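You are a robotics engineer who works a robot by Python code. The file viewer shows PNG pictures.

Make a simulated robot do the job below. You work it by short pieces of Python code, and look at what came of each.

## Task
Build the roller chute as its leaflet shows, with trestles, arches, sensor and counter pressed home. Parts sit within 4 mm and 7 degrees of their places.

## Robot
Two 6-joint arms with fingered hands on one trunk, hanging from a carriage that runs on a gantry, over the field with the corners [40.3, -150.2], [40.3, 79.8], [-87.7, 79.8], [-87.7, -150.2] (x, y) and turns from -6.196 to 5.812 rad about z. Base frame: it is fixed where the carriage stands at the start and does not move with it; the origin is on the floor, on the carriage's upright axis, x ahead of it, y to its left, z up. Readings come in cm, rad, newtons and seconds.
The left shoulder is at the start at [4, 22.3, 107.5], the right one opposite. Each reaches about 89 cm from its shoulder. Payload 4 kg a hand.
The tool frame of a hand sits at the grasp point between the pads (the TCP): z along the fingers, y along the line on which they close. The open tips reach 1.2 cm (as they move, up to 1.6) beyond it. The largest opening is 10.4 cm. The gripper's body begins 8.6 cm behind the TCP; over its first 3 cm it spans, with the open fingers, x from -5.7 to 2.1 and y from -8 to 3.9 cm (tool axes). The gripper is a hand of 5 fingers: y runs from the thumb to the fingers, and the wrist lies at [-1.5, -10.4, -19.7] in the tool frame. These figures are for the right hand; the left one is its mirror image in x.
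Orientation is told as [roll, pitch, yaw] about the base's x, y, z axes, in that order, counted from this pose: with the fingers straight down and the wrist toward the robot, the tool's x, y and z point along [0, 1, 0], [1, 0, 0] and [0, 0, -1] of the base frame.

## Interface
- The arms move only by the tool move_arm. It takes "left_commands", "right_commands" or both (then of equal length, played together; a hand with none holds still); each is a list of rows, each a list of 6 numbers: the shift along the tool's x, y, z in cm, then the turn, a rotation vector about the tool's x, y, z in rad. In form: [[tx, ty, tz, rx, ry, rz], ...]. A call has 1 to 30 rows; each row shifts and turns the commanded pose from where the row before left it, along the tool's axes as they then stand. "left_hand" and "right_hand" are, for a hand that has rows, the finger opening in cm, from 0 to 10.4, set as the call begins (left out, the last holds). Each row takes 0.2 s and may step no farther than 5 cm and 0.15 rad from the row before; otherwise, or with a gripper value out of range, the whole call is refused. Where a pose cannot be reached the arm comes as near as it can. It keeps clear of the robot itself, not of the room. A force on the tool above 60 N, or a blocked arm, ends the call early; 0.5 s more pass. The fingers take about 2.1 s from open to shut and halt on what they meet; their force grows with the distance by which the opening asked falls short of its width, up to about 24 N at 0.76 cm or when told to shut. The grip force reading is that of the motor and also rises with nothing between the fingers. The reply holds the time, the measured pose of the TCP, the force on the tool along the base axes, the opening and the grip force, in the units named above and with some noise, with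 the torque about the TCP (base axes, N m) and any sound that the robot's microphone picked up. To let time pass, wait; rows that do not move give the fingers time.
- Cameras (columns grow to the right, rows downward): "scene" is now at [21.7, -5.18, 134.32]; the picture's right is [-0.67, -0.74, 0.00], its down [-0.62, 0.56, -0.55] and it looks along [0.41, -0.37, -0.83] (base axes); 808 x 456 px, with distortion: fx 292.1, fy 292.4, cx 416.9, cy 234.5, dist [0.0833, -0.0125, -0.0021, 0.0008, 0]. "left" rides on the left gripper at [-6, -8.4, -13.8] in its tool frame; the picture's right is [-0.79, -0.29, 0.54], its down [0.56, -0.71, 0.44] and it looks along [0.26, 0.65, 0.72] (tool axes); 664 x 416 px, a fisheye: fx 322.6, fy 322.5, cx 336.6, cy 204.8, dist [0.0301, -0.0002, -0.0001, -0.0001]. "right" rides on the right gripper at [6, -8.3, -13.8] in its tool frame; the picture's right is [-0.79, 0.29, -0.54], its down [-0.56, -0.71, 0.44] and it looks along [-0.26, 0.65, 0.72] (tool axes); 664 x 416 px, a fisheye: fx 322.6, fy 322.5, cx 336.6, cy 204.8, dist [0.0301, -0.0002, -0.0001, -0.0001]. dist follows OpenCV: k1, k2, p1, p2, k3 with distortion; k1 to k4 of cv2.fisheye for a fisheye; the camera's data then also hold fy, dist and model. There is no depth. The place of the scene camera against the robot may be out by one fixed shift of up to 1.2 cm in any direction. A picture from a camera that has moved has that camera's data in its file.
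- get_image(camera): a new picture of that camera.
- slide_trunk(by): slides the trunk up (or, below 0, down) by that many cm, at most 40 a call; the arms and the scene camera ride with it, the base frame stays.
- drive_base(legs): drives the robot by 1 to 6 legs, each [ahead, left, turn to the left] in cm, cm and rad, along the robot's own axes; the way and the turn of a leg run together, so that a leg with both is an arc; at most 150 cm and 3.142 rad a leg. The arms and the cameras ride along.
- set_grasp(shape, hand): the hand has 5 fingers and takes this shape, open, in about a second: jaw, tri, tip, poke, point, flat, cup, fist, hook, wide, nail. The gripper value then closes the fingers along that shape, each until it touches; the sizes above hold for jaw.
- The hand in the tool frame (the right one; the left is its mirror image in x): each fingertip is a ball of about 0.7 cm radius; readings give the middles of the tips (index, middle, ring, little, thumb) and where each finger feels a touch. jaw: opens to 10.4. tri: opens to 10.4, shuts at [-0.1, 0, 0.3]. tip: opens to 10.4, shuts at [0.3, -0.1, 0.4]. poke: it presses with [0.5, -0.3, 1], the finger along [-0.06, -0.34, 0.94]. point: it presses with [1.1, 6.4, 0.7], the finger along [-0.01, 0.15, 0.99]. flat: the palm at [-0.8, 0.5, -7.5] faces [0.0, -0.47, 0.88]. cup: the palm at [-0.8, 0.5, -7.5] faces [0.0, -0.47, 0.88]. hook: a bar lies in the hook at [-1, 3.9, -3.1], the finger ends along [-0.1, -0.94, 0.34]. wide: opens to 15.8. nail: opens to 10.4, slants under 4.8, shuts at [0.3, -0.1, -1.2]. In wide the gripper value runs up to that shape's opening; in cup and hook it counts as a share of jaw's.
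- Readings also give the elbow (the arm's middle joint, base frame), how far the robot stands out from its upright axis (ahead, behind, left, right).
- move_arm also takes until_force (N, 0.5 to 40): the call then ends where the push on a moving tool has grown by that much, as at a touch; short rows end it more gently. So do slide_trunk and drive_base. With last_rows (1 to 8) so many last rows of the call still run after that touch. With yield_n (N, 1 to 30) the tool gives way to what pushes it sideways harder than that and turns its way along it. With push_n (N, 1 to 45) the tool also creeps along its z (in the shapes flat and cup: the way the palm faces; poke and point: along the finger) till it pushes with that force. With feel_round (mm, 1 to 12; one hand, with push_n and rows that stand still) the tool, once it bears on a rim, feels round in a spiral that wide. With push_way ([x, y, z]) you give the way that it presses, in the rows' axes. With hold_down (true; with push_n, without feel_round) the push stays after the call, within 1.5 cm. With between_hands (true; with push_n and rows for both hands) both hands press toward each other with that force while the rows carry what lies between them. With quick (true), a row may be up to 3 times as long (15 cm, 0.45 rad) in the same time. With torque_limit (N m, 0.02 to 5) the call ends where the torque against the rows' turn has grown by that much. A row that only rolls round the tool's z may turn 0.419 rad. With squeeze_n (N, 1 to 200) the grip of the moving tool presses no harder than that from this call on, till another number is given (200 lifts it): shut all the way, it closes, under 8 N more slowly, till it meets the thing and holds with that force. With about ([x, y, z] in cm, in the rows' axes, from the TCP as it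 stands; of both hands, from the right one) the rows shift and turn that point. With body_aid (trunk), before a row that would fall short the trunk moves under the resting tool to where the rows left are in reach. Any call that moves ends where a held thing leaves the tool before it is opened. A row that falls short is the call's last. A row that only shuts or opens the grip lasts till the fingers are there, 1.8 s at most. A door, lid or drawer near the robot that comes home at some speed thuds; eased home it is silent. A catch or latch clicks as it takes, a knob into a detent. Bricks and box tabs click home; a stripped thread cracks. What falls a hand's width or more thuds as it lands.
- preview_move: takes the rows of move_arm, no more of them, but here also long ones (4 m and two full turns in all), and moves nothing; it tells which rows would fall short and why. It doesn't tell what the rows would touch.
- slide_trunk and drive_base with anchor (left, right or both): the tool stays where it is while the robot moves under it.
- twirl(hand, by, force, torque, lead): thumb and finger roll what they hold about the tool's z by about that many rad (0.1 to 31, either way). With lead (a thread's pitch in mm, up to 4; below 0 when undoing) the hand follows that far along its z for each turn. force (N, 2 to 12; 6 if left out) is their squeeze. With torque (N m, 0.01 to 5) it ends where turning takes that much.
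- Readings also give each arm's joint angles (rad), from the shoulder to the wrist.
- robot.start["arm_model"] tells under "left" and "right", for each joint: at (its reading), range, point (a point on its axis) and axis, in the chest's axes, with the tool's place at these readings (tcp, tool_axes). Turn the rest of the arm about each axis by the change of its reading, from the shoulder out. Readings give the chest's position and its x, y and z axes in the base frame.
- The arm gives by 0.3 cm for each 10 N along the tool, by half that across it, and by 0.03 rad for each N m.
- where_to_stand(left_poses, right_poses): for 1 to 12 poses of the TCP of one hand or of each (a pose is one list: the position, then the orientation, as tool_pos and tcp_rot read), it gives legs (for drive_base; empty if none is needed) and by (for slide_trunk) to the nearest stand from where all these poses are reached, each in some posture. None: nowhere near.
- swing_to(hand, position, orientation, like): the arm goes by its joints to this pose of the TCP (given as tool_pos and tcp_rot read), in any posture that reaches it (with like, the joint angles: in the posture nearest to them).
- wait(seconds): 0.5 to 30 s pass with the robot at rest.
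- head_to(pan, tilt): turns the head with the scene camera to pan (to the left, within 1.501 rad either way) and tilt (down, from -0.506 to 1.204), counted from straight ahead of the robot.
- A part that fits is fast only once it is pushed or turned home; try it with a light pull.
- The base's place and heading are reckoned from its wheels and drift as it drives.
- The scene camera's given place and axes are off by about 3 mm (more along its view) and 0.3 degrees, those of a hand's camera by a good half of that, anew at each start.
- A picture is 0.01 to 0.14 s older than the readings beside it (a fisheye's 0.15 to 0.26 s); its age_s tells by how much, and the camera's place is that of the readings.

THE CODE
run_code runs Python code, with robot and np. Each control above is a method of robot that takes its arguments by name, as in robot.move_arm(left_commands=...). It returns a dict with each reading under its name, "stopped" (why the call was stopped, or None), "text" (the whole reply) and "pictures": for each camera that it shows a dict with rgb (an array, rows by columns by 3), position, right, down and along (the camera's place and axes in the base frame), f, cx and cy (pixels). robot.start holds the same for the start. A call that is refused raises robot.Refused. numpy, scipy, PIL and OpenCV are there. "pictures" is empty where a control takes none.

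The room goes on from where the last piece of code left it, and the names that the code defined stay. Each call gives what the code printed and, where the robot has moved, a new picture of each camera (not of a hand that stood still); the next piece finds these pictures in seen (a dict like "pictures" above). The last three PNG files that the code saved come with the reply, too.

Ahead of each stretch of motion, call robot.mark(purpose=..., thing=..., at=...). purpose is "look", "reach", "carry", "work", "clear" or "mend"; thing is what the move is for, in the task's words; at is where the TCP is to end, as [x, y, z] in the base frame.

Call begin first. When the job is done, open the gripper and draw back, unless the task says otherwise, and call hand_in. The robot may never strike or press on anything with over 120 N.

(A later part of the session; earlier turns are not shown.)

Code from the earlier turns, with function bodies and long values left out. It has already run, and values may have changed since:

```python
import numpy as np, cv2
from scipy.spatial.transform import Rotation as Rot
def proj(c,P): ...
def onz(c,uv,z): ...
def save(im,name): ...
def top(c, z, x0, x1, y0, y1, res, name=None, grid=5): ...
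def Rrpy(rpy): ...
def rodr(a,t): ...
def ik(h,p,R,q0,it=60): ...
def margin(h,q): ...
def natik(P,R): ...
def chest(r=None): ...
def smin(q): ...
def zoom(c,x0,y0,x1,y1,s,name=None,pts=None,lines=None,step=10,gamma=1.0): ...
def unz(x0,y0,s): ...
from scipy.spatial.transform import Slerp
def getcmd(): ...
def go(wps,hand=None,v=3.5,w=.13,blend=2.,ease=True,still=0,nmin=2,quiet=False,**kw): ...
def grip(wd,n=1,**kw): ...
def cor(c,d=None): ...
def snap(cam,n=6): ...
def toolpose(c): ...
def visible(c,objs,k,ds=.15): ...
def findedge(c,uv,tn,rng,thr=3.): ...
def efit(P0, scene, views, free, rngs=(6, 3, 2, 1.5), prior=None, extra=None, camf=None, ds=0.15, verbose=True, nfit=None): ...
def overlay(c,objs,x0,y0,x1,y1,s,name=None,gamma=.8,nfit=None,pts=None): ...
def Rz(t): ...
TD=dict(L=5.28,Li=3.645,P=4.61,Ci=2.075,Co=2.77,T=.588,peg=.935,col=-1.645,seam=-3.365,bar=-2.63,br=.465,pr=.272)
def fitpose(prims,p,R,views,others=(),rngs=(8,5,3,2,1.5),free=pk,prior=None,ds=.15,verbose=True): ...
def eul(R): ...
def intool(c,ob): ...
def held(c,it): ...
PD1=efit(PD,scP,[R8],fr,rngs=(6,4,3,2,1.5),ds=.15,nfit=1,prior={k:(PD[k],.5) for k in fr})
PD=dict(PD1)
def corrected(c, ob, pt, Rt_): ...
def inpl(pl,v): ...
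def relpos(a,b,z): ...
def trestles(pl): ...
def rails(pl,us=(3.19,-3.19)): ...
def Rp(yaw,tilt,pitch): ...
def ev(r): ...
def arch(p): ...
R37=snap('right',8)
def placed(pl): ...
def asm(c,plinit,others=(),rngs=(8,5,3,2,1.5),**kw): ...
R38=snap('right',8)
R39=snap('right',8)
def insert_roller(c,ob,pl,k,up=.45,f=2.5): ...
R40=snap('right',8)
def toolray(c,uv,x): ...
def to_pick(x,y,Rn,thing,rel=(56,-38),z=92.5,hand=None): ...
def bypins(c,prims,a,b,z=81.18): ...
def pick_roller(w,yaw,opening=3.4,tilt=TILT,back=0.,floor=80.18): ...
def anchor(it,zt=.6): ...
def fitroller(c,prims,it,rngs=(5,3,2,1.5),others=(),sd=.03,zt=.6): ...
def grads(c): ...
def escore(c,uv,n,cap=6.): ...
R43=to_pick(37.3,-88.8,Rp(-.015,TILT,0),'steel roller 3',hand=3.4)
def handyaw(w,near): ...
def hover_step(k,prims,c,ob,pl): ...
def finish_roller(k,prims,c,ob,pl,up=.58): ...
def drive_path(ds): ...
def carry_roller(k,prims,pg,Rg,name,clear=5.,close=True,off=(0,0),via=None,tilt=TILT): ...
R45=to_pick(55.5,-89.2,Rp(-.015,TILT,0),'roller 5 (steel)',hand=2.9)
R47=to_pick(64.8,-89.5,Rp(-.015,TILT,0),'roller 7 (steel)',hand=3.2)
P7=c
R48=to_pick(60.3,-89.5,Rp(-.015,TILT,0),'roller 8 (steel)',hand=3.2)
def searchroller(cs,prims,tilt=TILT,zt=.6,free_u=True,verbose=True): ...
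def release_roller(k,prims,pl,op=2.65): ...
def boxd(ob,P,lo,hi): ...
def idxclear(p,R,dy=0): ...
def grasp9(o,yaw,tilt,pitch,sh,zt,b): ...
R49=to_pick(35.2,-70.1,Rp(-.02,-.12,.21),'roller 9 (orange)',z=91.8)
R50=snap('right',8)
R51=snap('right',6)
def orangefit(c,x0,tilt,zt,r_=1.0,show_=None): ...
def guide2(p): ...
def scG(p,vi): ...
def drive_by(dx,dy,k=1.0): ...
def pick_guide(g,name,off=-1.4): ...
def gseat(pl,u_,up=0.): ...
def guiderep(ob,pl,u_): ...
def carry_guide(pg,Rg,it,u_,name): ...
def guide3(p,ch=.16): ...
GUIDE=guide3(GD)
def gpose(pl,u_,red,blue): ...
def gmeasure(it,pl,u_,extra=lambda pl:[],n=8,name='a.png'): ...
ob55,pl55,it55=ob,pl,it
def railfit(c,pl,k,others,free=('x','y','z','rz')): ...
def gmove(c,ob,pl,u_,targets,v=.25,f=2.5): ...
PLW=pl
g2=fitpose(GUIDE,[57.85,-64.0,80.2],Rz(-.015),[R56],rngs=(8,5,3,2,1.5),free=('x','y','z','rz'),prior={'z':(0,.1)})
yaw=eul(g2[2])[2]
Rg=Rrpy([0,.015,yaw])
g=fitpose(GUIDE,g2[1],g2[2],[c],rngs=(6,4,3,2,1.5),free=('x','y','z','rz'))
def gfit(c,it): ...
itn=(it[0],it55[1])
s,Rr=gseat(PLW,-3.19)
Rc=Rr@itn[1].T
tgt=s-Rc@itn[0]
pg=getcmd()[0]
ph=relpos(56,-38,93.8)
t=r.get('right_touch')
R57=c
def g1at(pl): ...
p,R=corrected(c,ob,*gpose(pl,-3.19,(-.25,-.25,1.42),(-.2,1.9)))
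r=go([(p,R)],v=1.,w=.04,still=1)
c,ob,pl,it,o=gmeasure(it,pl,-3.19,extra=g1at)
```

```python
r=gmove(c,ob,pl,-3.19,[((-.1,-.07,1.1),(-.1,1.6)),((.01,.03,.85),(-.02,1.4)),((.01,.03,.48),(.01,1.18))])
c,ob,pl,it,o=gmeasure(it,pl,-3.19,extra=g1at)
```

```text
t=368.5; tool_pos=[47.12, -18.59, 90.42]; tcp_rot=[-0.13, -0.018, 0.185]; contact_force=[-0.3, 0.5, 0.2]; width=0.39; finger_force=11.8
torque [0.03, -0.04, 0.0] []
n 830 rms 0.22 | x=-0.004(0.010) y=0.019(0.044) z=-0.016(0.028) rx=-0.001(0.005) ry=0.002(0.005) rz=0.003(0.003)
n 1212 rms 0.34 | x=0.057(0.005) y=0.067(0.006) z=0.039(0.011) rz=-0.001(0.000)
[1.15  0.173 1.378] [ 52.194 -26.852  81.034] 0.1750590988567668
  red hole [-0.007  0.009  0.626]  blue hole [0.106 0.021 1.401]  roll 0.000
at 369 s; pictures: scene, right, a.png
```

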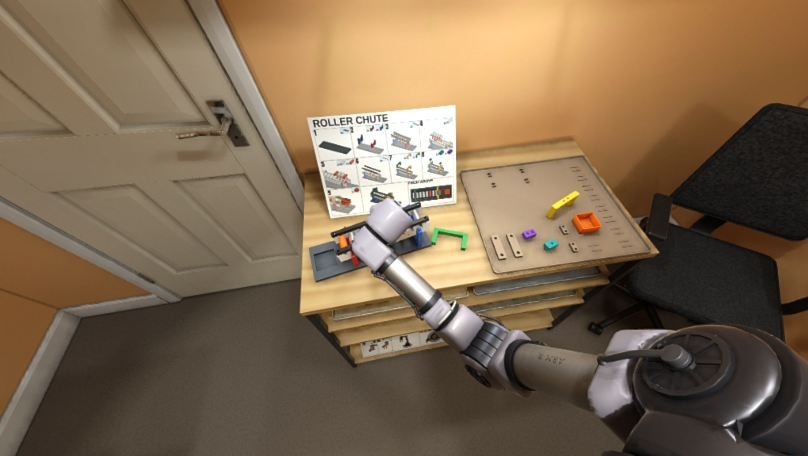

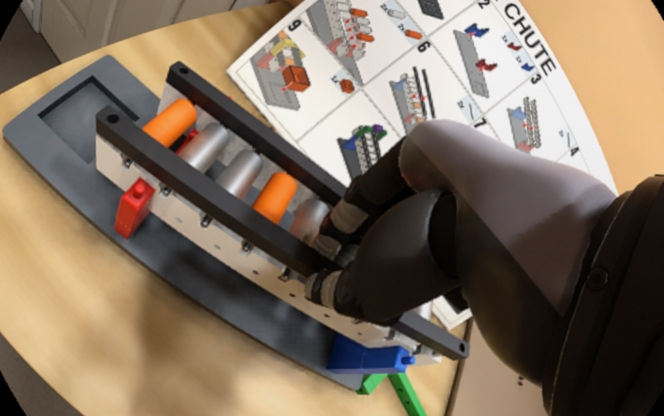

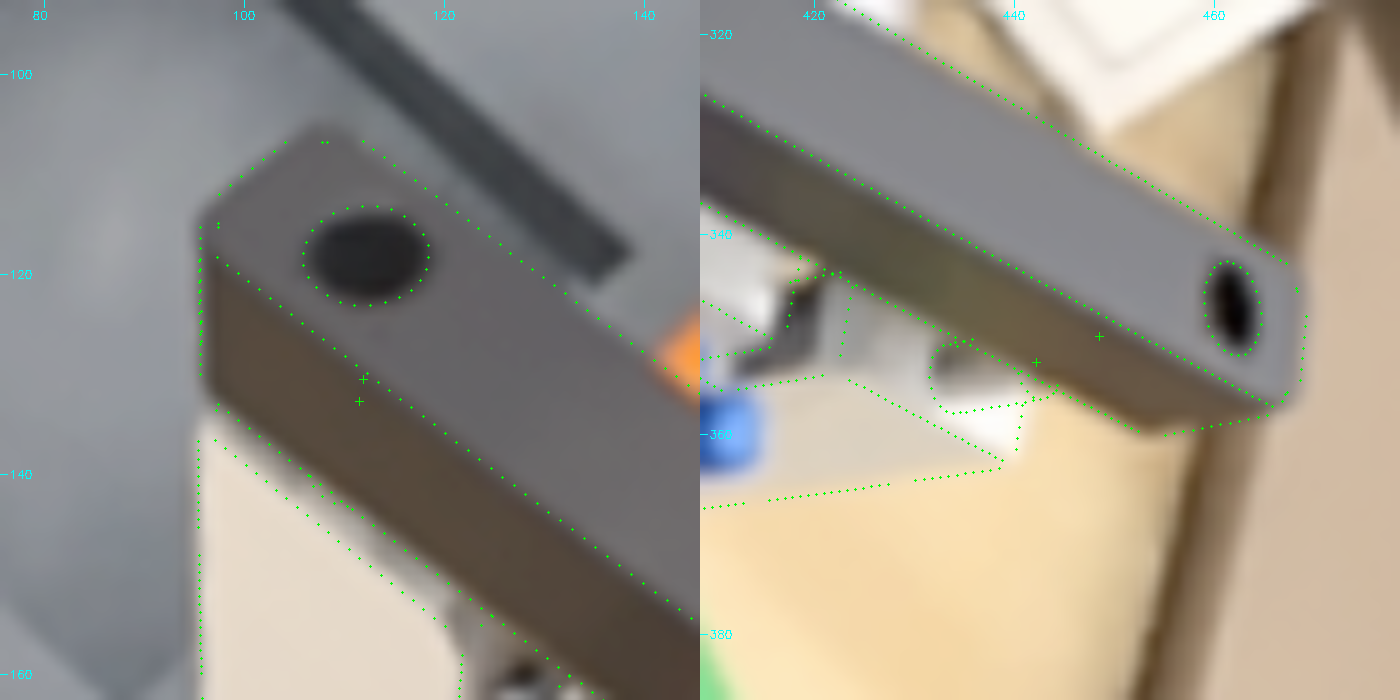

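```python
r=gmove(c,ob,pl,-3.19,[((0,.02,.55),(.025,1.05)),((0,.02,.45),(.03,.6)),((0,.02,.12),(.03,.12))],v=.22,f=3)
print(r.get('right_touch'))
c,ob,pl,it,o=gmeasure(it,pl,-3.19,extra=g1at)
```

```text
t=370.1; tool_pos=[47.16, -18.66, 89.8]; tcp_rot=[-0.103, -0.019, 0.18]; contact_force=[-0.4, -0.1, 0.5]; width=0.4; finger_force=12.1
   >> ["stopped in row 5 (right hand): the force on the tool changed by as much as was asked; the commanded pose now lies on the row's line, as far along as the tool got"]
torque [-0.01, 0.0, 0.0] []
[[0.73, 0.54, 0.51], [-0.97, 0.45, 0.44], None, None, [-0.03, -0.56, 0.33]]
n 830 rms 0.21 | x=-0.022(0.010) y=-0.050(0.046) z=0.022(0.027) rx=0.007(0.005) ry=-0.007(0.005) rz=0.008(0.003)
n 1209 rms 0.32 | x=-0.202(0.005) y=-0.069(0.006) z=0.110(0.010) rz=-0.002(0.000)
[1.102 0.143 1.36 ] [ 51.976 -26.924  81.144] 0.17343869996844338
  red hole [-0.045 -0.105  0.292]  blue hole [ 0.091 -0.104  0.22 ]  roll -0.011
at 370 s; pictures: scene, right, a.png
```

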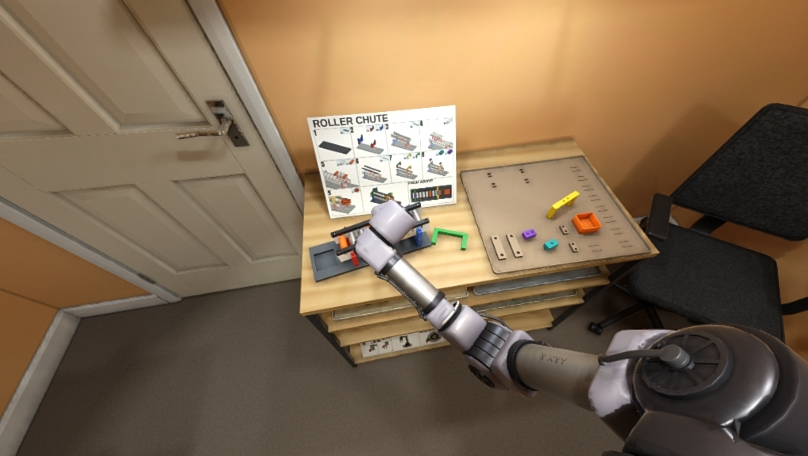

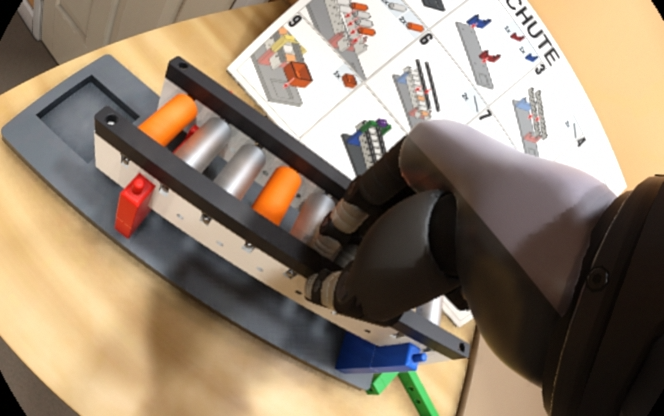

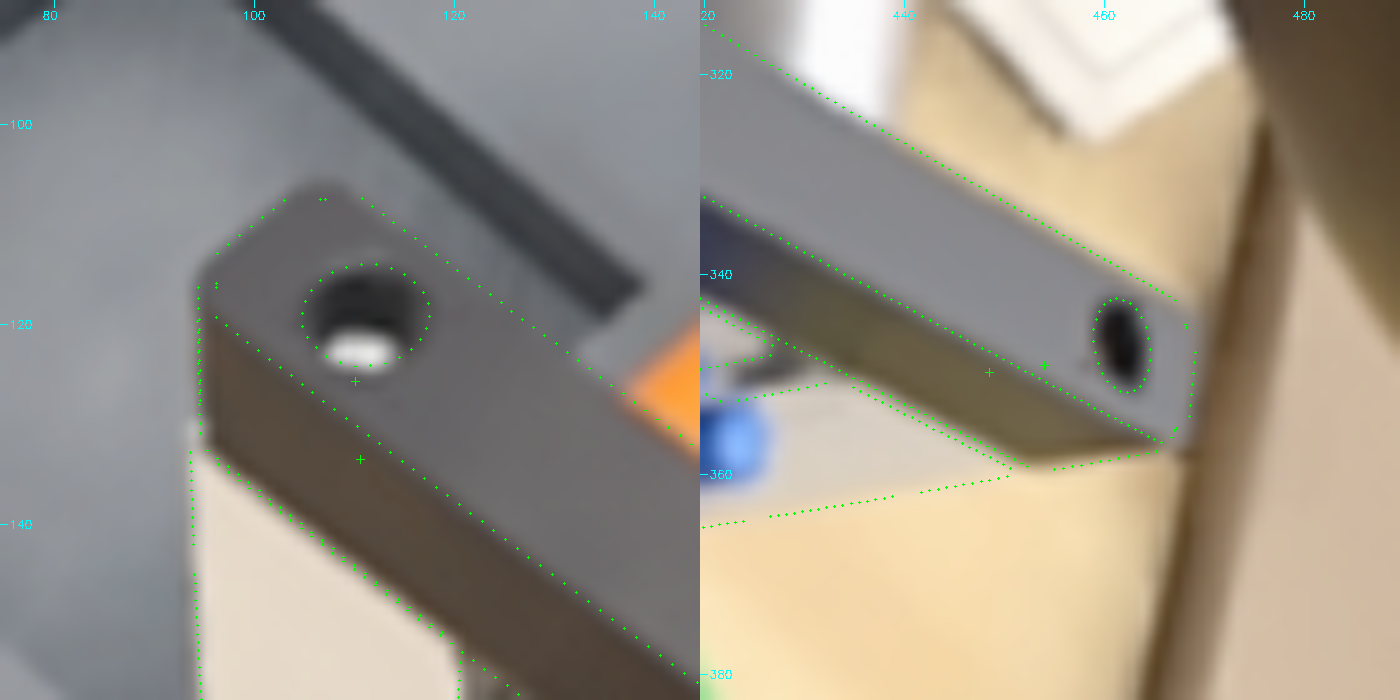

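```python
s,Rr=gseat(pl,-3.19)
p,R=getcmd();robot.mark(purpose='clear',thing='guide 2',at=(p+[0,0,3.5]).tolist())
r=grip(2.2)
r=go([(p+Rr@[0,0,1.5],R),(p+Rr@[0,0,3.6],R)],v=1.8,blend=0)
c=snap('right',8);G2c=c;SG2=snap('scene',6)
g=fitpose(GUIDE,s,Rr,[c],rails(pl)+placed(pl),rngs=(5,3,2,1.5),ds=.08);pl=asm(c,pl,[g]+g1at(pl),rngs=(6,4,3,2,1.5));guiderep(g,pl,-3.19);PLW=pl;print(pl[1])
overlay(c,[g]+rails(pl)+placed(pl)+trestles(pl),20,60,520,416,3,'a.png',nfit=1)
zoom(c,60,130,200,270,8,'b.png')
```

```text
t=371.9; tool_pos=[47.16, -18.65, 89.78]; tcp_rot=[-0.103, -0.019, 0.18]; contact_force=[0.2, -1.4, -0.6]; width=2.33; finger_force=0.1
[[0.62, 2.12, 0.44], [-1.0, 1.77, 0.38], [-2.62, -0.65, -5.51], [-4.24, -0.98, -6.21], [0.02, -1.96, 0.29]] []
t=373.1; tool_pos=[47.1, -18.15, 93.34]; tcp_rot=[-0.103, -0.019, 0.18]; contact_force=[0.1, -1.1, 0.0]; width=2.03; finger_force=0.1
n 805 rms 0.19 | x=0.126(0.011) y=0.109(0.049) z=0.152(0.038) rx=-0.001(0.007) ry=0.006(0.006) rz=0.001(0.003)
n 1158 rms 0.30 | x=0.097(0.005) y=0.130(0.006) z=0.003(0.013) rz=-0.000(0.000)
  red hole [-0.002 -0.041  0.15 ]  blue hole [ 0.051 -0.041  0.142]  roll 0.006
[ 52.072 -26.794  81.147]
at 373 s; pictures: scene, right, a.png, b.png
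```

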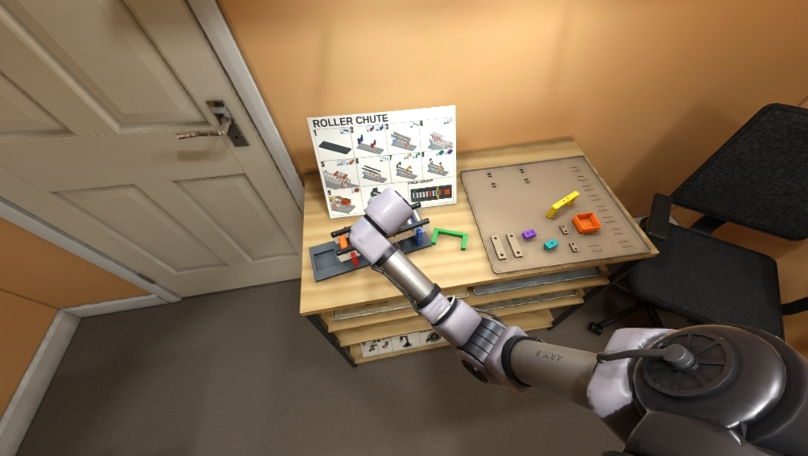

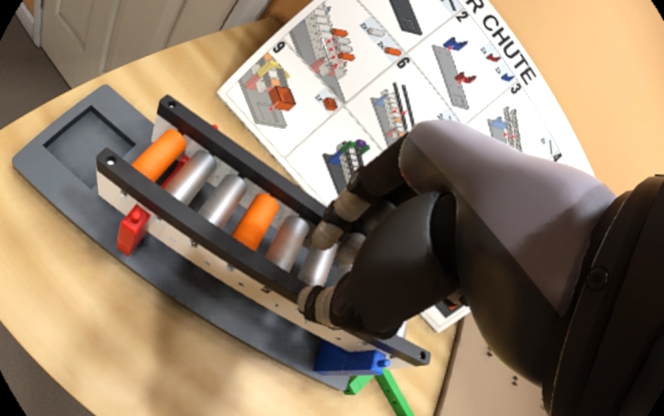

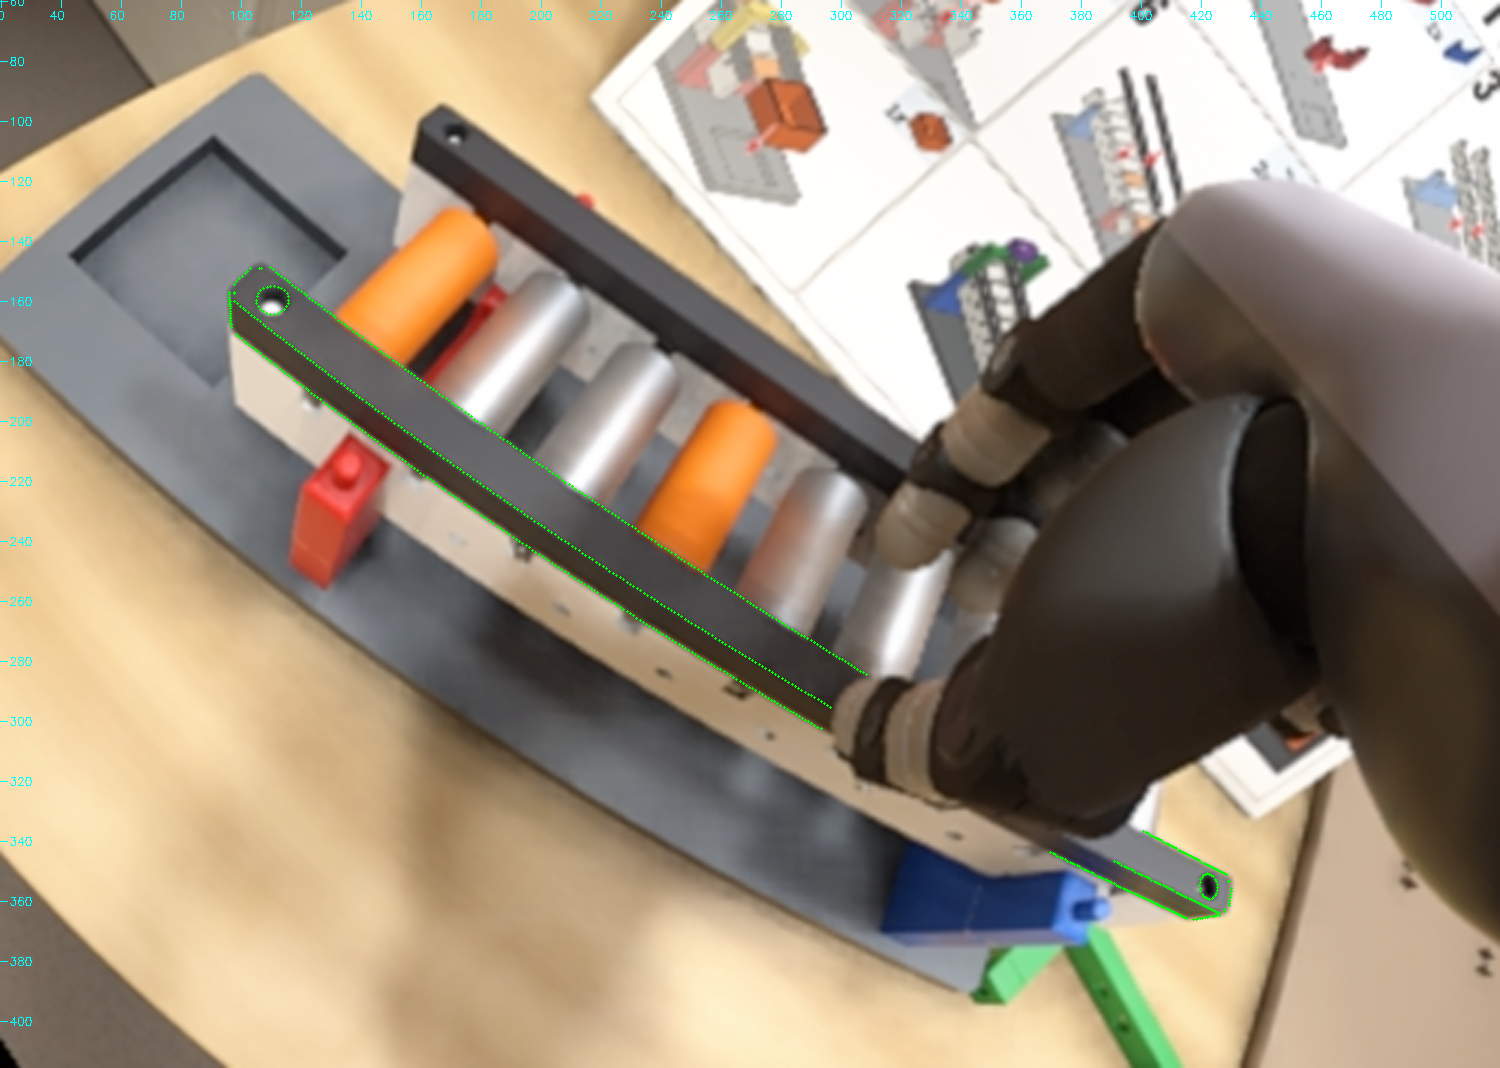

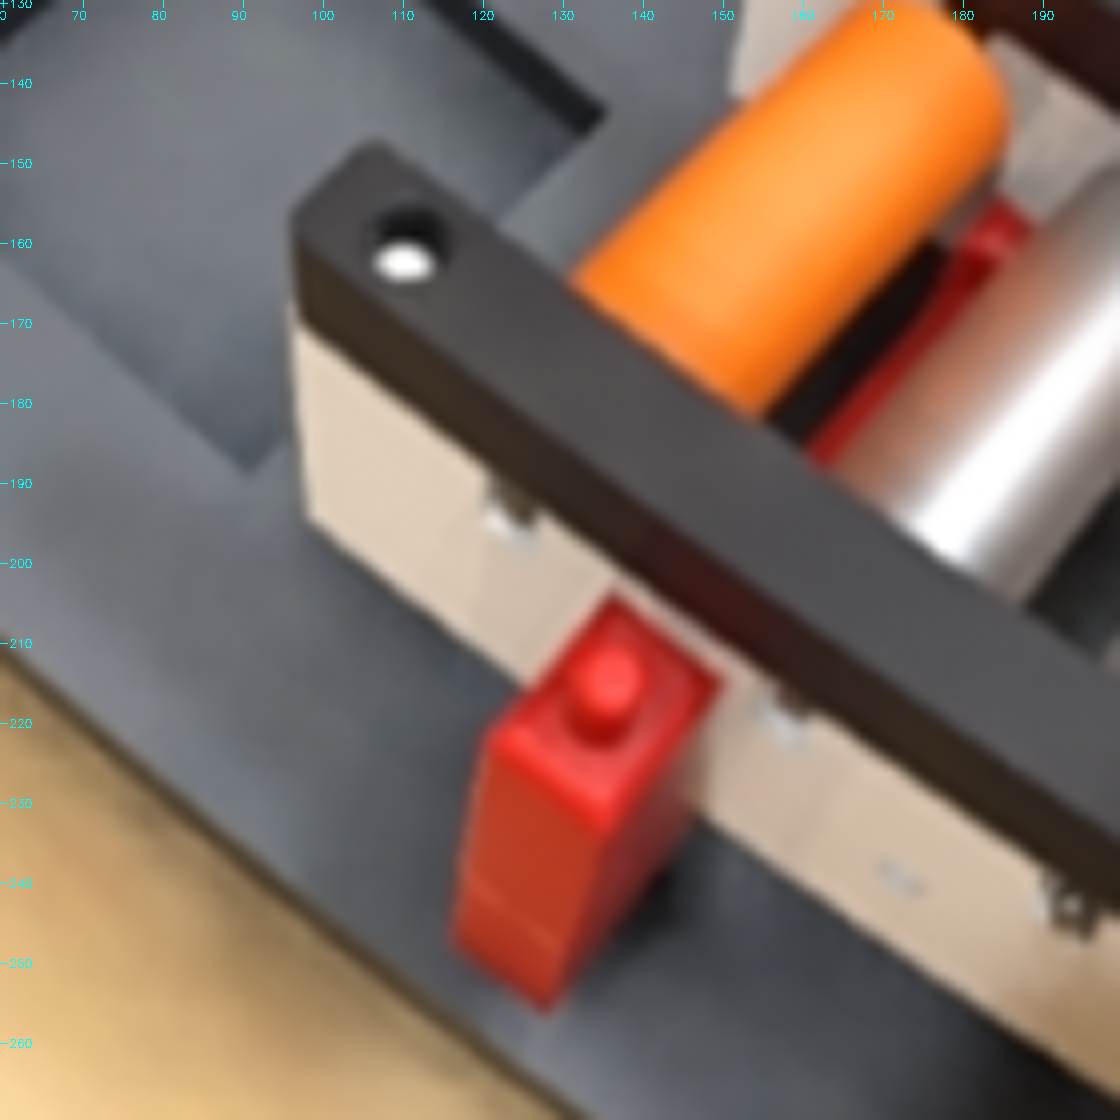

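```python
A0=dict(L=5.3,Li=4.0,T=.75,H=5.5,bh=1.2,hu=.9,hr=.3,x=52.8,y=-75.2,z=80.18,t=-1.147)
AV=[R45,R48,R50,R51,R37,R43,R47]
for i in range(len(AV)): A0.update({'dx%d'%i:0.,'dy%d'%i:0.,'dz%d'%i:0.})
def scA2(p,vi): return [(arch(p),np.array([p['x']+p['dx%d'%vi],p['y']+p['dy%d'%vi],p['z']+p['dz%d'%vi]]),Rz(p['t']))]
pri={k:(0,.1) for k in A0 if k[0]=='d'};pri['bh']=(1.2,.1)
A1=efit(A0,scA2,AV,[k for k in A0 if k!='z'],rngs=(8,6,4,3,2,1.5),prior=pri,ds=.1)
ims=[overlay(R45,scA2(A1,0),0,140,180,270,5),overlay(R51,scA2(A1,3),370,30,550,160,5)]
save(np.vstack(ims),'a.png')
P_=[k for k in (R37,R38,R39,R40,R49,R57,G2c,P7)]
for k in P_: print(toolpose(k)[0],proj(cor(k),[49,-38,80.8]))
zoom(R39,0,230,260,416,5,'b.png')
```

```text
n 3449 rms 0.34 | L=5.269(0.011) Li=3.922(0.009) T=0.813(0.003) H=5.448(0.019) bh=0.955(0.011) hu=0.897(0.010) hr=0.295(0.006) x=52.760(0.042) y=-75.283(0.038) t=-1.145(0.001) dx0=0.082(0.041) dy0=-0.125(0.040) dz0=-0.113(0.049) dx1=0.052(0.043) dy1=-0.011(0.040) dz1=0.013(0.062) dx2=0.027(0.063) dy2=0.153(0.042) dz2=0.050(0.049) dx3=0.010(0.058) dy3=0.107(0.042) dz3=0.073(0.041) dx4=-0.043(0.045) dy4=-0.004(0.044) dz4=-0.089(0.066) dx5=0.004(0.053) dy5=-0.063(0.040) dz5=-0.007(0.048) dx6=-0.133(0.044) dy6=-0.057(0.040) dz6=0.022(0.070)
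[ 50.147 -63.198  94.593] [[426.18   78.536]]
[ 51.741 -27.891  94.555] [[170.176 287.192]]
[ 51.672 -27.693  90.523] [[157.117 292.578]]
[ 51.723 -27.867  89.027] [[156.941 298.381]]
[ 35.255 -70.409  91.857] [[94.511 32.163]]
[ 48.173 -19.418  93.82 ] [[372.494 411.693]]
[ 47.15  -18.059  93.445] [[388.698 402.842]]
[ 49.356 -12.285  93.692] [[ 75.647 396.564]]
at 373 s; pictures: a.png, b.png
```

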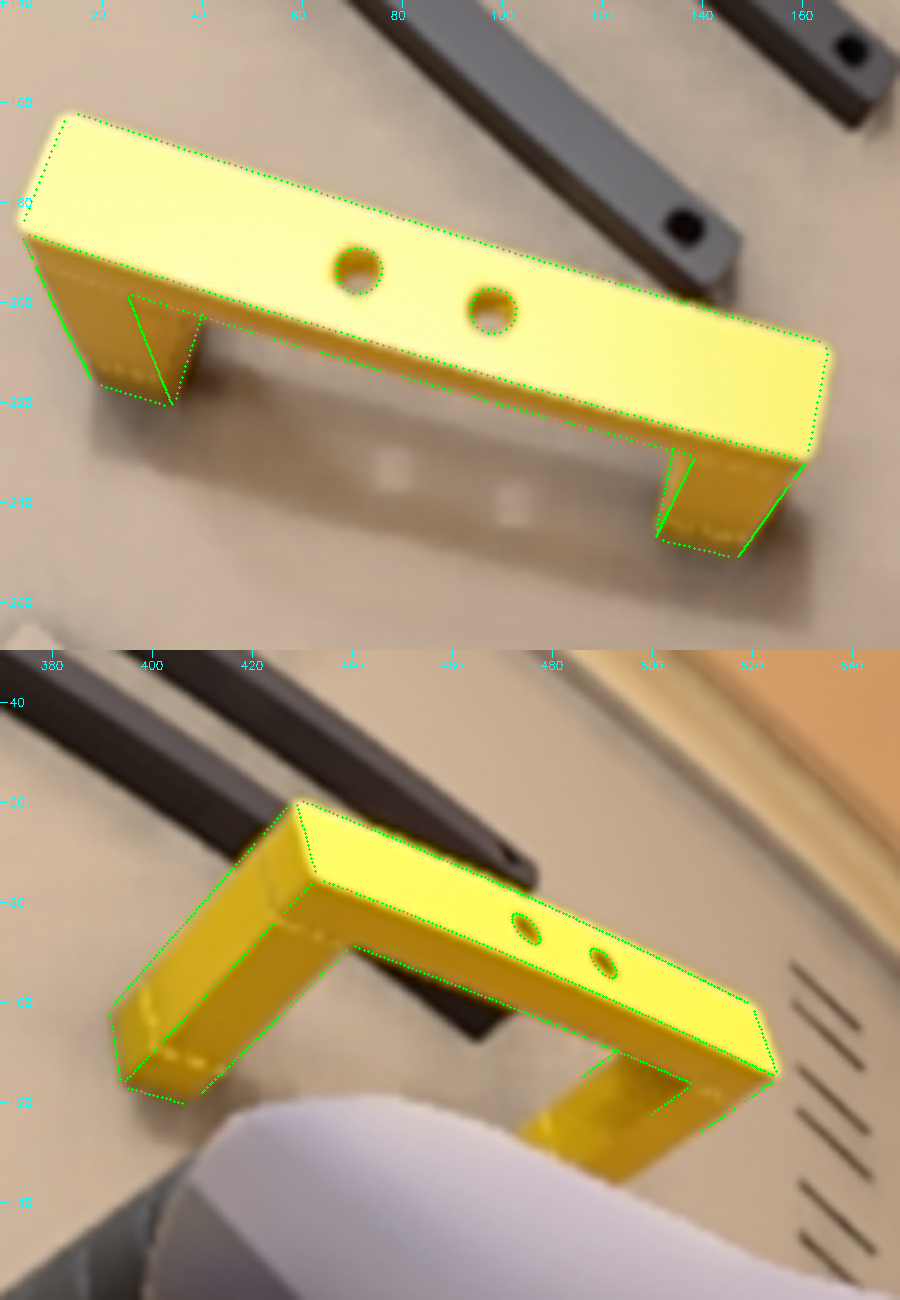

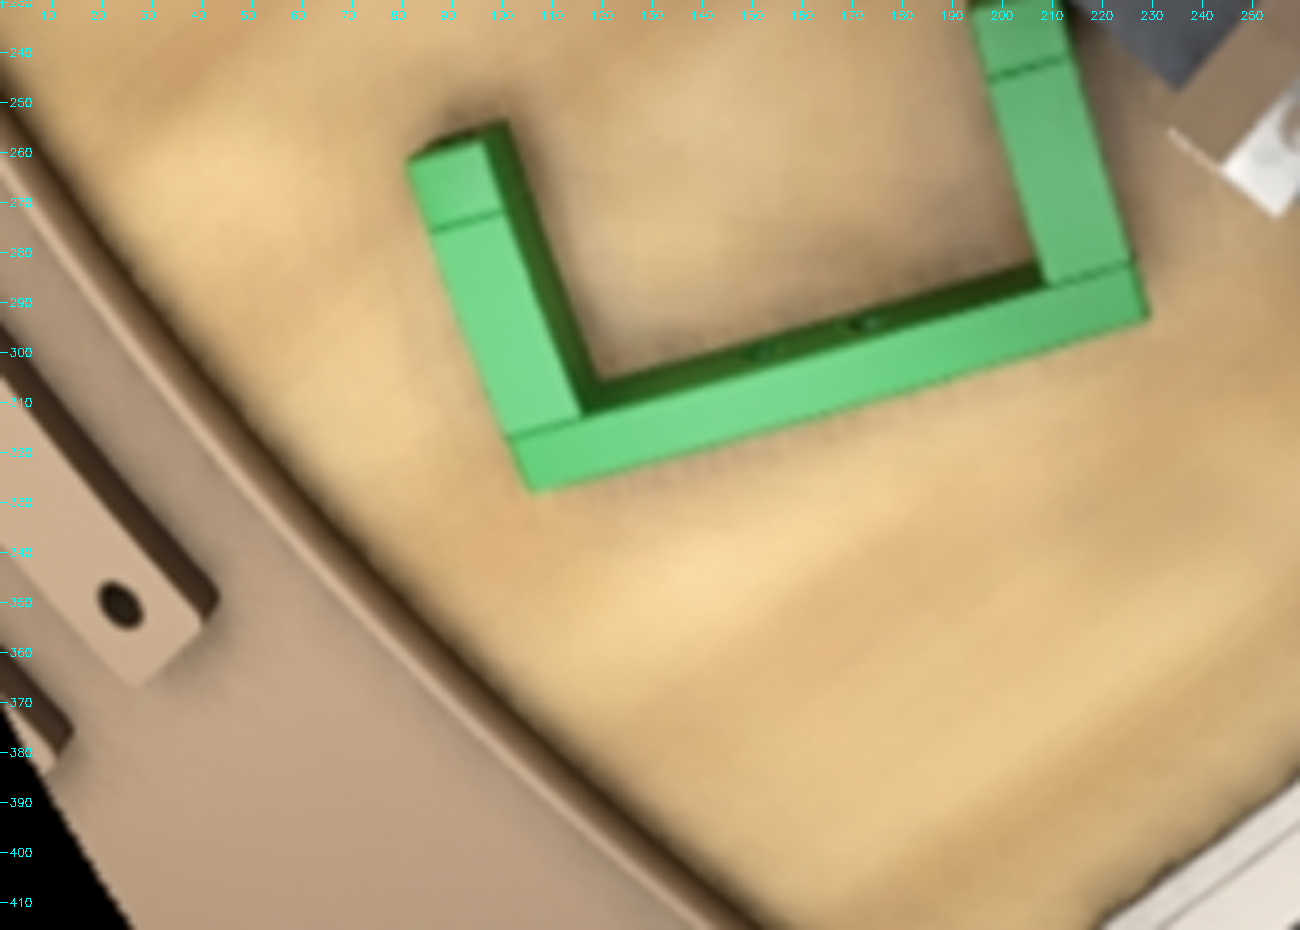

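```python
AD=dict(L=5.28,Li=3.92,T=.8,H=5.45,bh=.95,hu=.9,hr=.3);ARCH=arch(AD)
def lyingR(h): 
    ez=np.array([np.cos(h),np.sin(h),0]);ex=np.array([-np.sin(h),np.cos(h),0]);return np.c_[ex,np.cross(ez,ex),ez]
u=unz(0,230,5)
pts=onz(cor(R39),[u(408,160),u(535,492),u(1150,318)],81.7);print(pts)
d=pts[2]-pts[1];h=np.arctan2(d[1],d[0])-np.pi/2;Rl=lyingR(h);p0=(pts[1]+pts[2])/2-5.45*Rl[:,2];p0[2]=80.9;print(h,Rl)
for k in (R38,R39,R40,P7,R49,R37):
    g=fitpose(ARCH,p0,Rl,[k],[PLW]+trestles(PLW)+rails(PLW),rngs=(6,4,3,2,1.5),free=('x','y','z','rz'),ds=.1,prior={'z':(0,.15)});print(g[1],np.arctan2(g[2][1,2],g[2][0,2]))
GL=fitpose(ARCH,p0,Rl,[R38,R39,R40,P7],[PLW]+trestles(PLW)+rails(PLW),rngs=(6,4,3,2,1.5),free=('x','y','z','rz'),ds=.1)
overlay(R39,[GL,PLW],50,190,260,350,6,'a.png')
for nm,q in (('far leg end',[-4.6,0,0]),('near leg end',[4.6,0,0]),('bar -',[-5.28,0,5.45]),('bar +',[5.28,0,5.45]),('leg+ outer',[5.28,0,0])): print(nm,inpl(GL,q),PLW[2].T@(inpl(GL,q)-PLW[1]))
print(PD1 if 'y0' in PD1 else PD)
top(cor(R38),80.9,36,64,-54,-22,30,'b.png',grid=2)
```

```text
[[ 43.52  -40.822  81.7  ]
 [ 48.44  -42.87   81.7  ]
 [ 52.365 -33.488  81.7  ]]
-0.3961959375207471 [[ 0.386 -0.     0.923]
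 [ 0.923  0.    -0.386]
 [ 0.     1.     0.   ]]
n 625 rms 0.34 | x=0.122(0.009) y=-0.100(0.011) z=-0.480(0.035) rz=0.001(0.002)
[ 45.497 -36.175  80.42 ] -0.3956594291784718
n 639 rms 0.35 | x=0.151(0.008) y=-0.273(0.009) z=-0.631(0.026) rz=-0.000(0.002)
[ 45.525 -36.349  80.269] -0.39646167705571894
n 593 rms 0.34 | x=0.080(0.007) y=-0.317(0.010) z=-0.417(0.025) rz=0.001(0.002)
[ 45.455 -36.393  80.483] -0.3952888999084758
n 402 rms 0.29 | x=0.236(0.017) y=-0.213(0.061) z=-0.378(0.067) rz=0.001(0.003)
[ 45.61  -36.289  80.522] -0.39509572019493217
n 617 rms 0.31 | x=0.060(0.040) y=-0.372(0.059) z=-0.332(0.058) rz=0.000(0.002)
[ 45.435 -36.448  80.568] -0.39573762486560665
n 670 rms 0.37 | x=-0.001(0.016) y=-0.432(0.056) z=-0.285(0.063) rz=-0.003(0.002)
[ 45.374 -36.508  80.615] -0.398952765962028
n 2086 rms 0.46 | x=0.120(0.005) y=-0.110(0.008) z=-0.297(0.017) rz=-0.001(0.001)
far leg end [ 43.717 -40.429  80.603] [-10.582 -11.989  -0.544]
near leg end [ 47.273 -31.944  80.603] [-5.615 -4.245 -0.544]
bar - [ 48.481 -43.163  80.603] [ -6.361 -15.504  -0.544]
bar + [ 52.563 -33.423  80.603] [-0.661 -6.615 -0.544]
leg+ outer [ 47.536 -31.317  80.603] [-5.248 -3.672 -0.544]
{'W': np.float64(5.839435121205939), 'y0': np.float64(-3.8147639038127887), 'y1': np.float64(31.77401970218929), 'th': 1.0, 'hu': 3.03, 'hr': np.float64(0.37187431083254385), 'D': np.float64(19.69377825528595), 'pw': np.float64(2.9590372548677837), 'pl': np.float64(2.940792775223497), 'pc': np.float64(27.799644558525266), 'x': np.float64(52.02594766330351), 'y': np.float64(-26.53775833541069), 'z': np.float64(80.94134915838436), 't': np.float64(0.1763132609960712)}
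at 373 s; pictures: a.png, b.png
```

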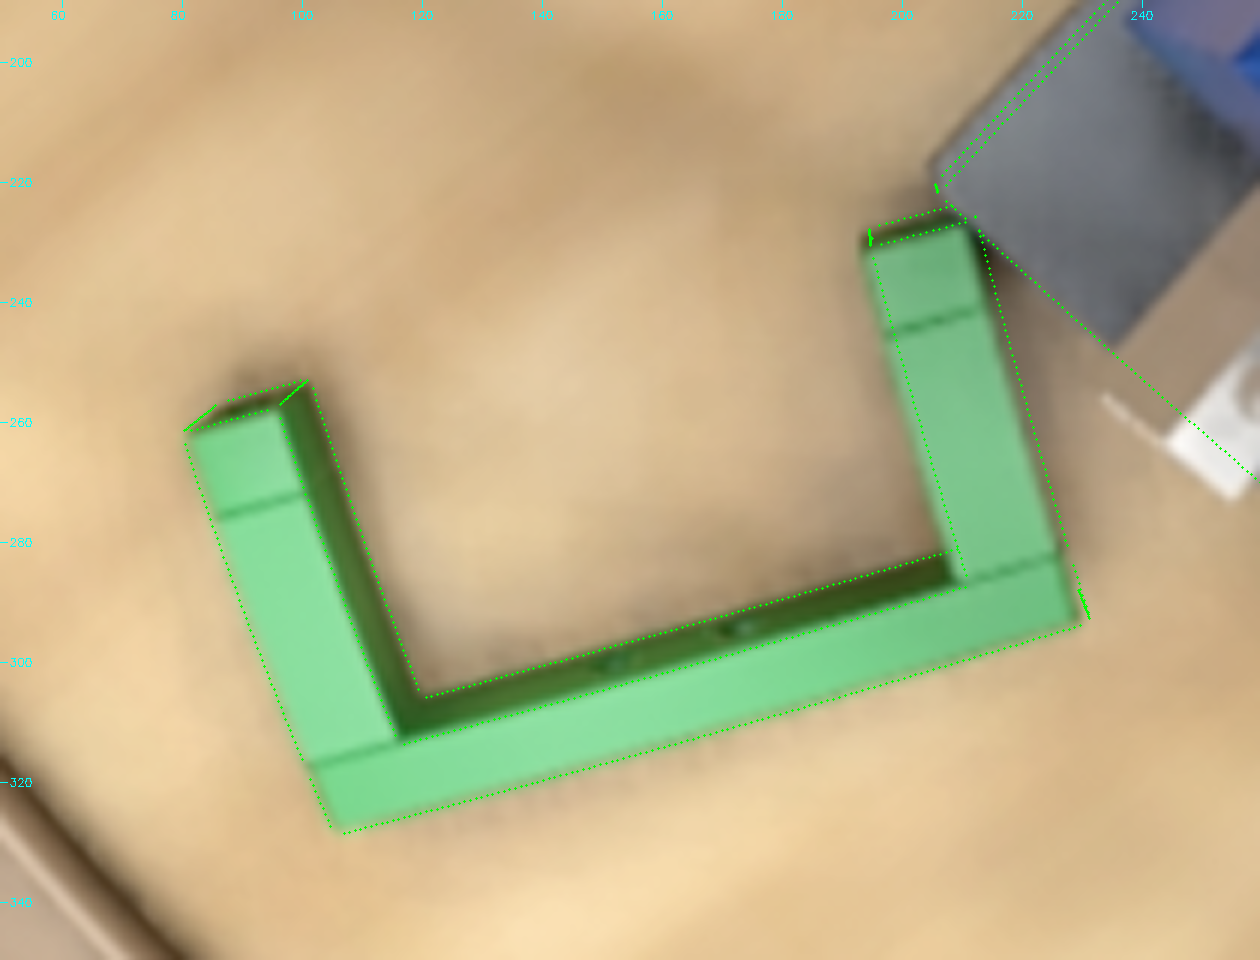

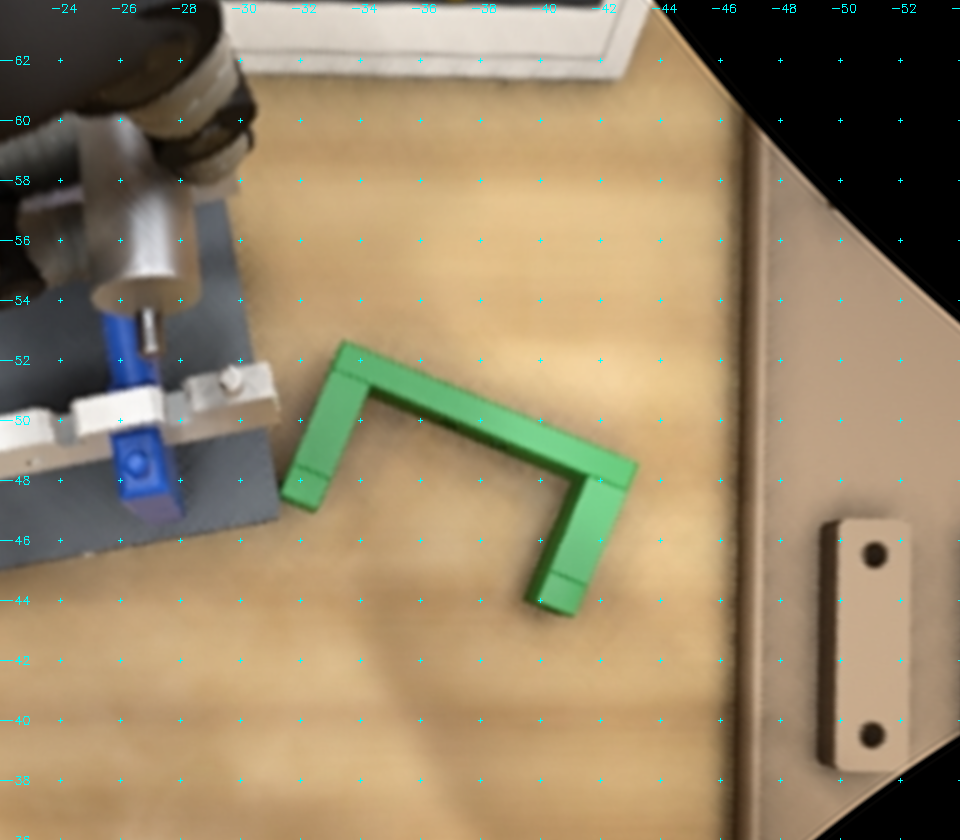

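```python
G0_=dict(L=5.22,Li=3.92,T=.77,H=5.45,bh=.95,hu=.9,hr=.3,x=45.5,y=-36.3,z=80.85,t=-.396)
GVv=[R38,R39,R40,P7,R49,R37]
for i in range(len(GVv)): G0_.update({'dx%d'%i:0.,'dy%d'%i:0.,'dz%d'%i:0.})
def scGL(p,vi): return [(arch(p),np.array([p['x']+p['dx%d'%vi],p['y']+p['dy%d'%vi],p['z']+p['dz%d'%vi]]),lyingR(p['t'])),PLW]+trestles(PLW)+rails(PLW)
pri={k:(0,.12) for k in G0_ if k[0]=='d'};pri.update(hu=(.9,.01),hr=(.3,.01))
G1_=efit(G0_,scGL,GVv,list(G0_),rngs=(5,4,3,2,1.5),prior=pri,ds=.1,nfit=1,extra=lambda q:np.array([(q['z']-q['T']-80.05)/.1]))
print(TD)
GL=scGL({**G1_,'dx0':0,'dy0':0,'dz0':0},0)[0]
Rg=Rp(1.175,-.22,0);pg=inpl(GL,[-4.58,0,2.2]);pg[2]=81.45
IT=(Rg.T@(GL[1]-pg),Rg.T@GL[2])
def toolfor(pa,Ra): R=Ra@IT[1].T;return np.array(pa)-R@IT[0],R
for rel in ((56,-38),(60,-38),(62,-30),(58,-25),(64,-38)):
  for hd in (1.175,1.5):
    base=pg[:2]-Rz(.7)[:2,:2]@rel;C=Rz(.7);cz=chest()[0][2];cc=np.r_[base,cz]
    pf,Rf=toolfor([44.5,-38.7,80.05],Rz(hd))
    Rs=Slerp([0,1],Rot.from_matrix([Rg,Rf]))(np.linspace(0,1,12)).as_matrix();Ps=np.linspace(pg,pf,12)+np.outer(np.sin(np.linspace(0,np.pi,12)),[0,0,3])
    P=(Ps-cc)@C;RR=np.array([C.T@R for R in Rs]);q,s=natik(P[:1],RR[:1]);q=q[0];out=[]
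    for a,b in zip(P,RR):
        q,e=ik('right',a,b,q,100);out.append((e,margin('right',q),smin(q[None])[0]))
    out=np.array(out);print(rel,hd,'err %.2f margin %.2f smin %.1f'%(out[:,0].max(),out[:,1].min(),out[:,2].min()),q)
```

```text
n 3558 rms 0.26 | L=5.250(0.013) Li=3.882(0.010) T=0.767(0.006) H=5.494(0.014) bh=1.020(0.006) hu=0.900(0.010) hr=0.300(0.010) x=45.477(0.050) y=-36.324(0.051) z=80.600(0.064) t=-0.396(0.001) dx0=0.005(0.050) dy0=0.182(0.055) dz0=-0.022(0.058) dx1=0.028(0.050) dy1=0.007(0.055) dz1=-0.187(0.052) dx2=-0.040(0.050) dy2=-0.035(0.055) dz2=0.019(0.051) dx3=0.124(0.051) dy3=0.061(0.078) dz3=-0.007(0.066) dx4=-0.011(0.059) dy4=-0.072(0.080) dz4=-0.082(0.062) dx5=-0.105(0.051) dy5=-0.143(0.080) dz5=-0.033(0.065)
{'L': 5.28, 'Li': 3.645, 'P': 4.61, 'Ci': 2.075, 'Co': 2.77, 'T': 0.588, 'peg': 0.935, 'col': -1.645, 'seam': -3.365, 'bar': -2.63, 'br': 0.465, 'pr': 0.272}
(56, -38) 1.175 err 0.01 margin 0.42 smin 4.2 [-0.07   0.098  1.262 -1.88  -0.439  0.661]
(56, -38) 1.5 err 0.01 margin 0.34 smin 1.3 [-0.126  0.371  1.362 -2.525 -0.149  1.485]
(60, -38) 1.175 err 0.01 margin 0.42 smin 4.2 [ 0.049  0.094  1.135 -1.912 -0.433  0.688]
(60, -38) 1.5 err 4.06 margin 0.48 smin 0.0 [-0.018  0.08   1.439  0.294 -0.023 -1.633]
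(62, -30) 1.175 err 0.01 margin 0.24 smin 4.8 [ 0.116 -0.066  1.054 -2.025 -0.506  0.654]
(62, -30) 1.5 err 0.01 margin 0.32 smin 1.2 [ 0.043  0.157  1.225 -2.541 -0.135  1.282]
(58, -25) 1.175 err 0.01 margin 0.11 smin 5.0 [ 0.002 -0.175  1.162 -2.105 -0.54   0.628]
(58, -25) 1.5 err 0.01 margin 0.19 smin 1.7 [-0.075  0.041  1.334 -2.449 -0.169  1.079]
(64, -38) 1.175 err 0.22 margin 0.24 smin 0.6 [ 0.175  0.093  0.984 -1.977 -0.433  0.751]
(64, -38) 1.5 err 3.56 margin 0.24 smin 0.4 [ 0.104  0.08   1.31   0.364 -0.011 -1.705]
at 373 s; pictures: none, as the robot has not moved
```

```python
AD=dict(L=5.26,Li=3.9,T=.78,H=5.48,bh=1.0,hu=.9,hr=.3);ARCH=arch(AD);GL=(ARCH,GL[1],GL[2])
def gs(pl): return [(GUIDE,)+gseat(pl,u_,.13) for u_ in (3.19,-3.19)]
def allparts(pl): return [pl]+trestles(pl)+rails(pl)+placed(pl)+gs(pl)
robot.mark(purpose='mend',thing='green arch (lying flat)',at=pg.tolist())
ph=relpos(56,-38,94.);r=go([(ph,Rg)],v=2.5,w=.14,hand=2.7)
r=drive_by(pg[0]-ph[0],pg[1]-ph[1]);R58=snap('right',8)
g=fitpose(ARCH,GL[1],GL[2],[R58],allparts(PLW),rngs=(8,6,4,3,2,1.5),free=('x','y','z','rz'),ds=.1,prior={'z':(0,.1)});print(g[1],np.arctan2(g[2][1,2],g[2][0,2]))
overlay(R58,[g]+allparts(PLW),150,0,480,330,3,'a.png',nfit=2)
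```

```text
t=375.6; tool_pos=[48.1, -19.49, 93.99]; tcp_rot=[0.216, 0.002, 1.169]; contact_force=[0.0, -0.1, 0.9]; width=2.32; finger_force=0.1
t=377.6; tool_pos=[45.39, -41.72, 93.93]; tcp_rot=[0.216, 0.002, 1.169]; contact_force=[-0.2, -0.5, 0.8]; width=2.32; finger_force=0.0
n 419 rms 0.23 | x=0.102(0.014) y=0.105(0.016) z=0.060(0.041) rz=-0.004(0.002)
[ 45.579 -36.219  80.661] -0.39965782473807654
at 378 s; pictures: scene, right, left, a.png
```

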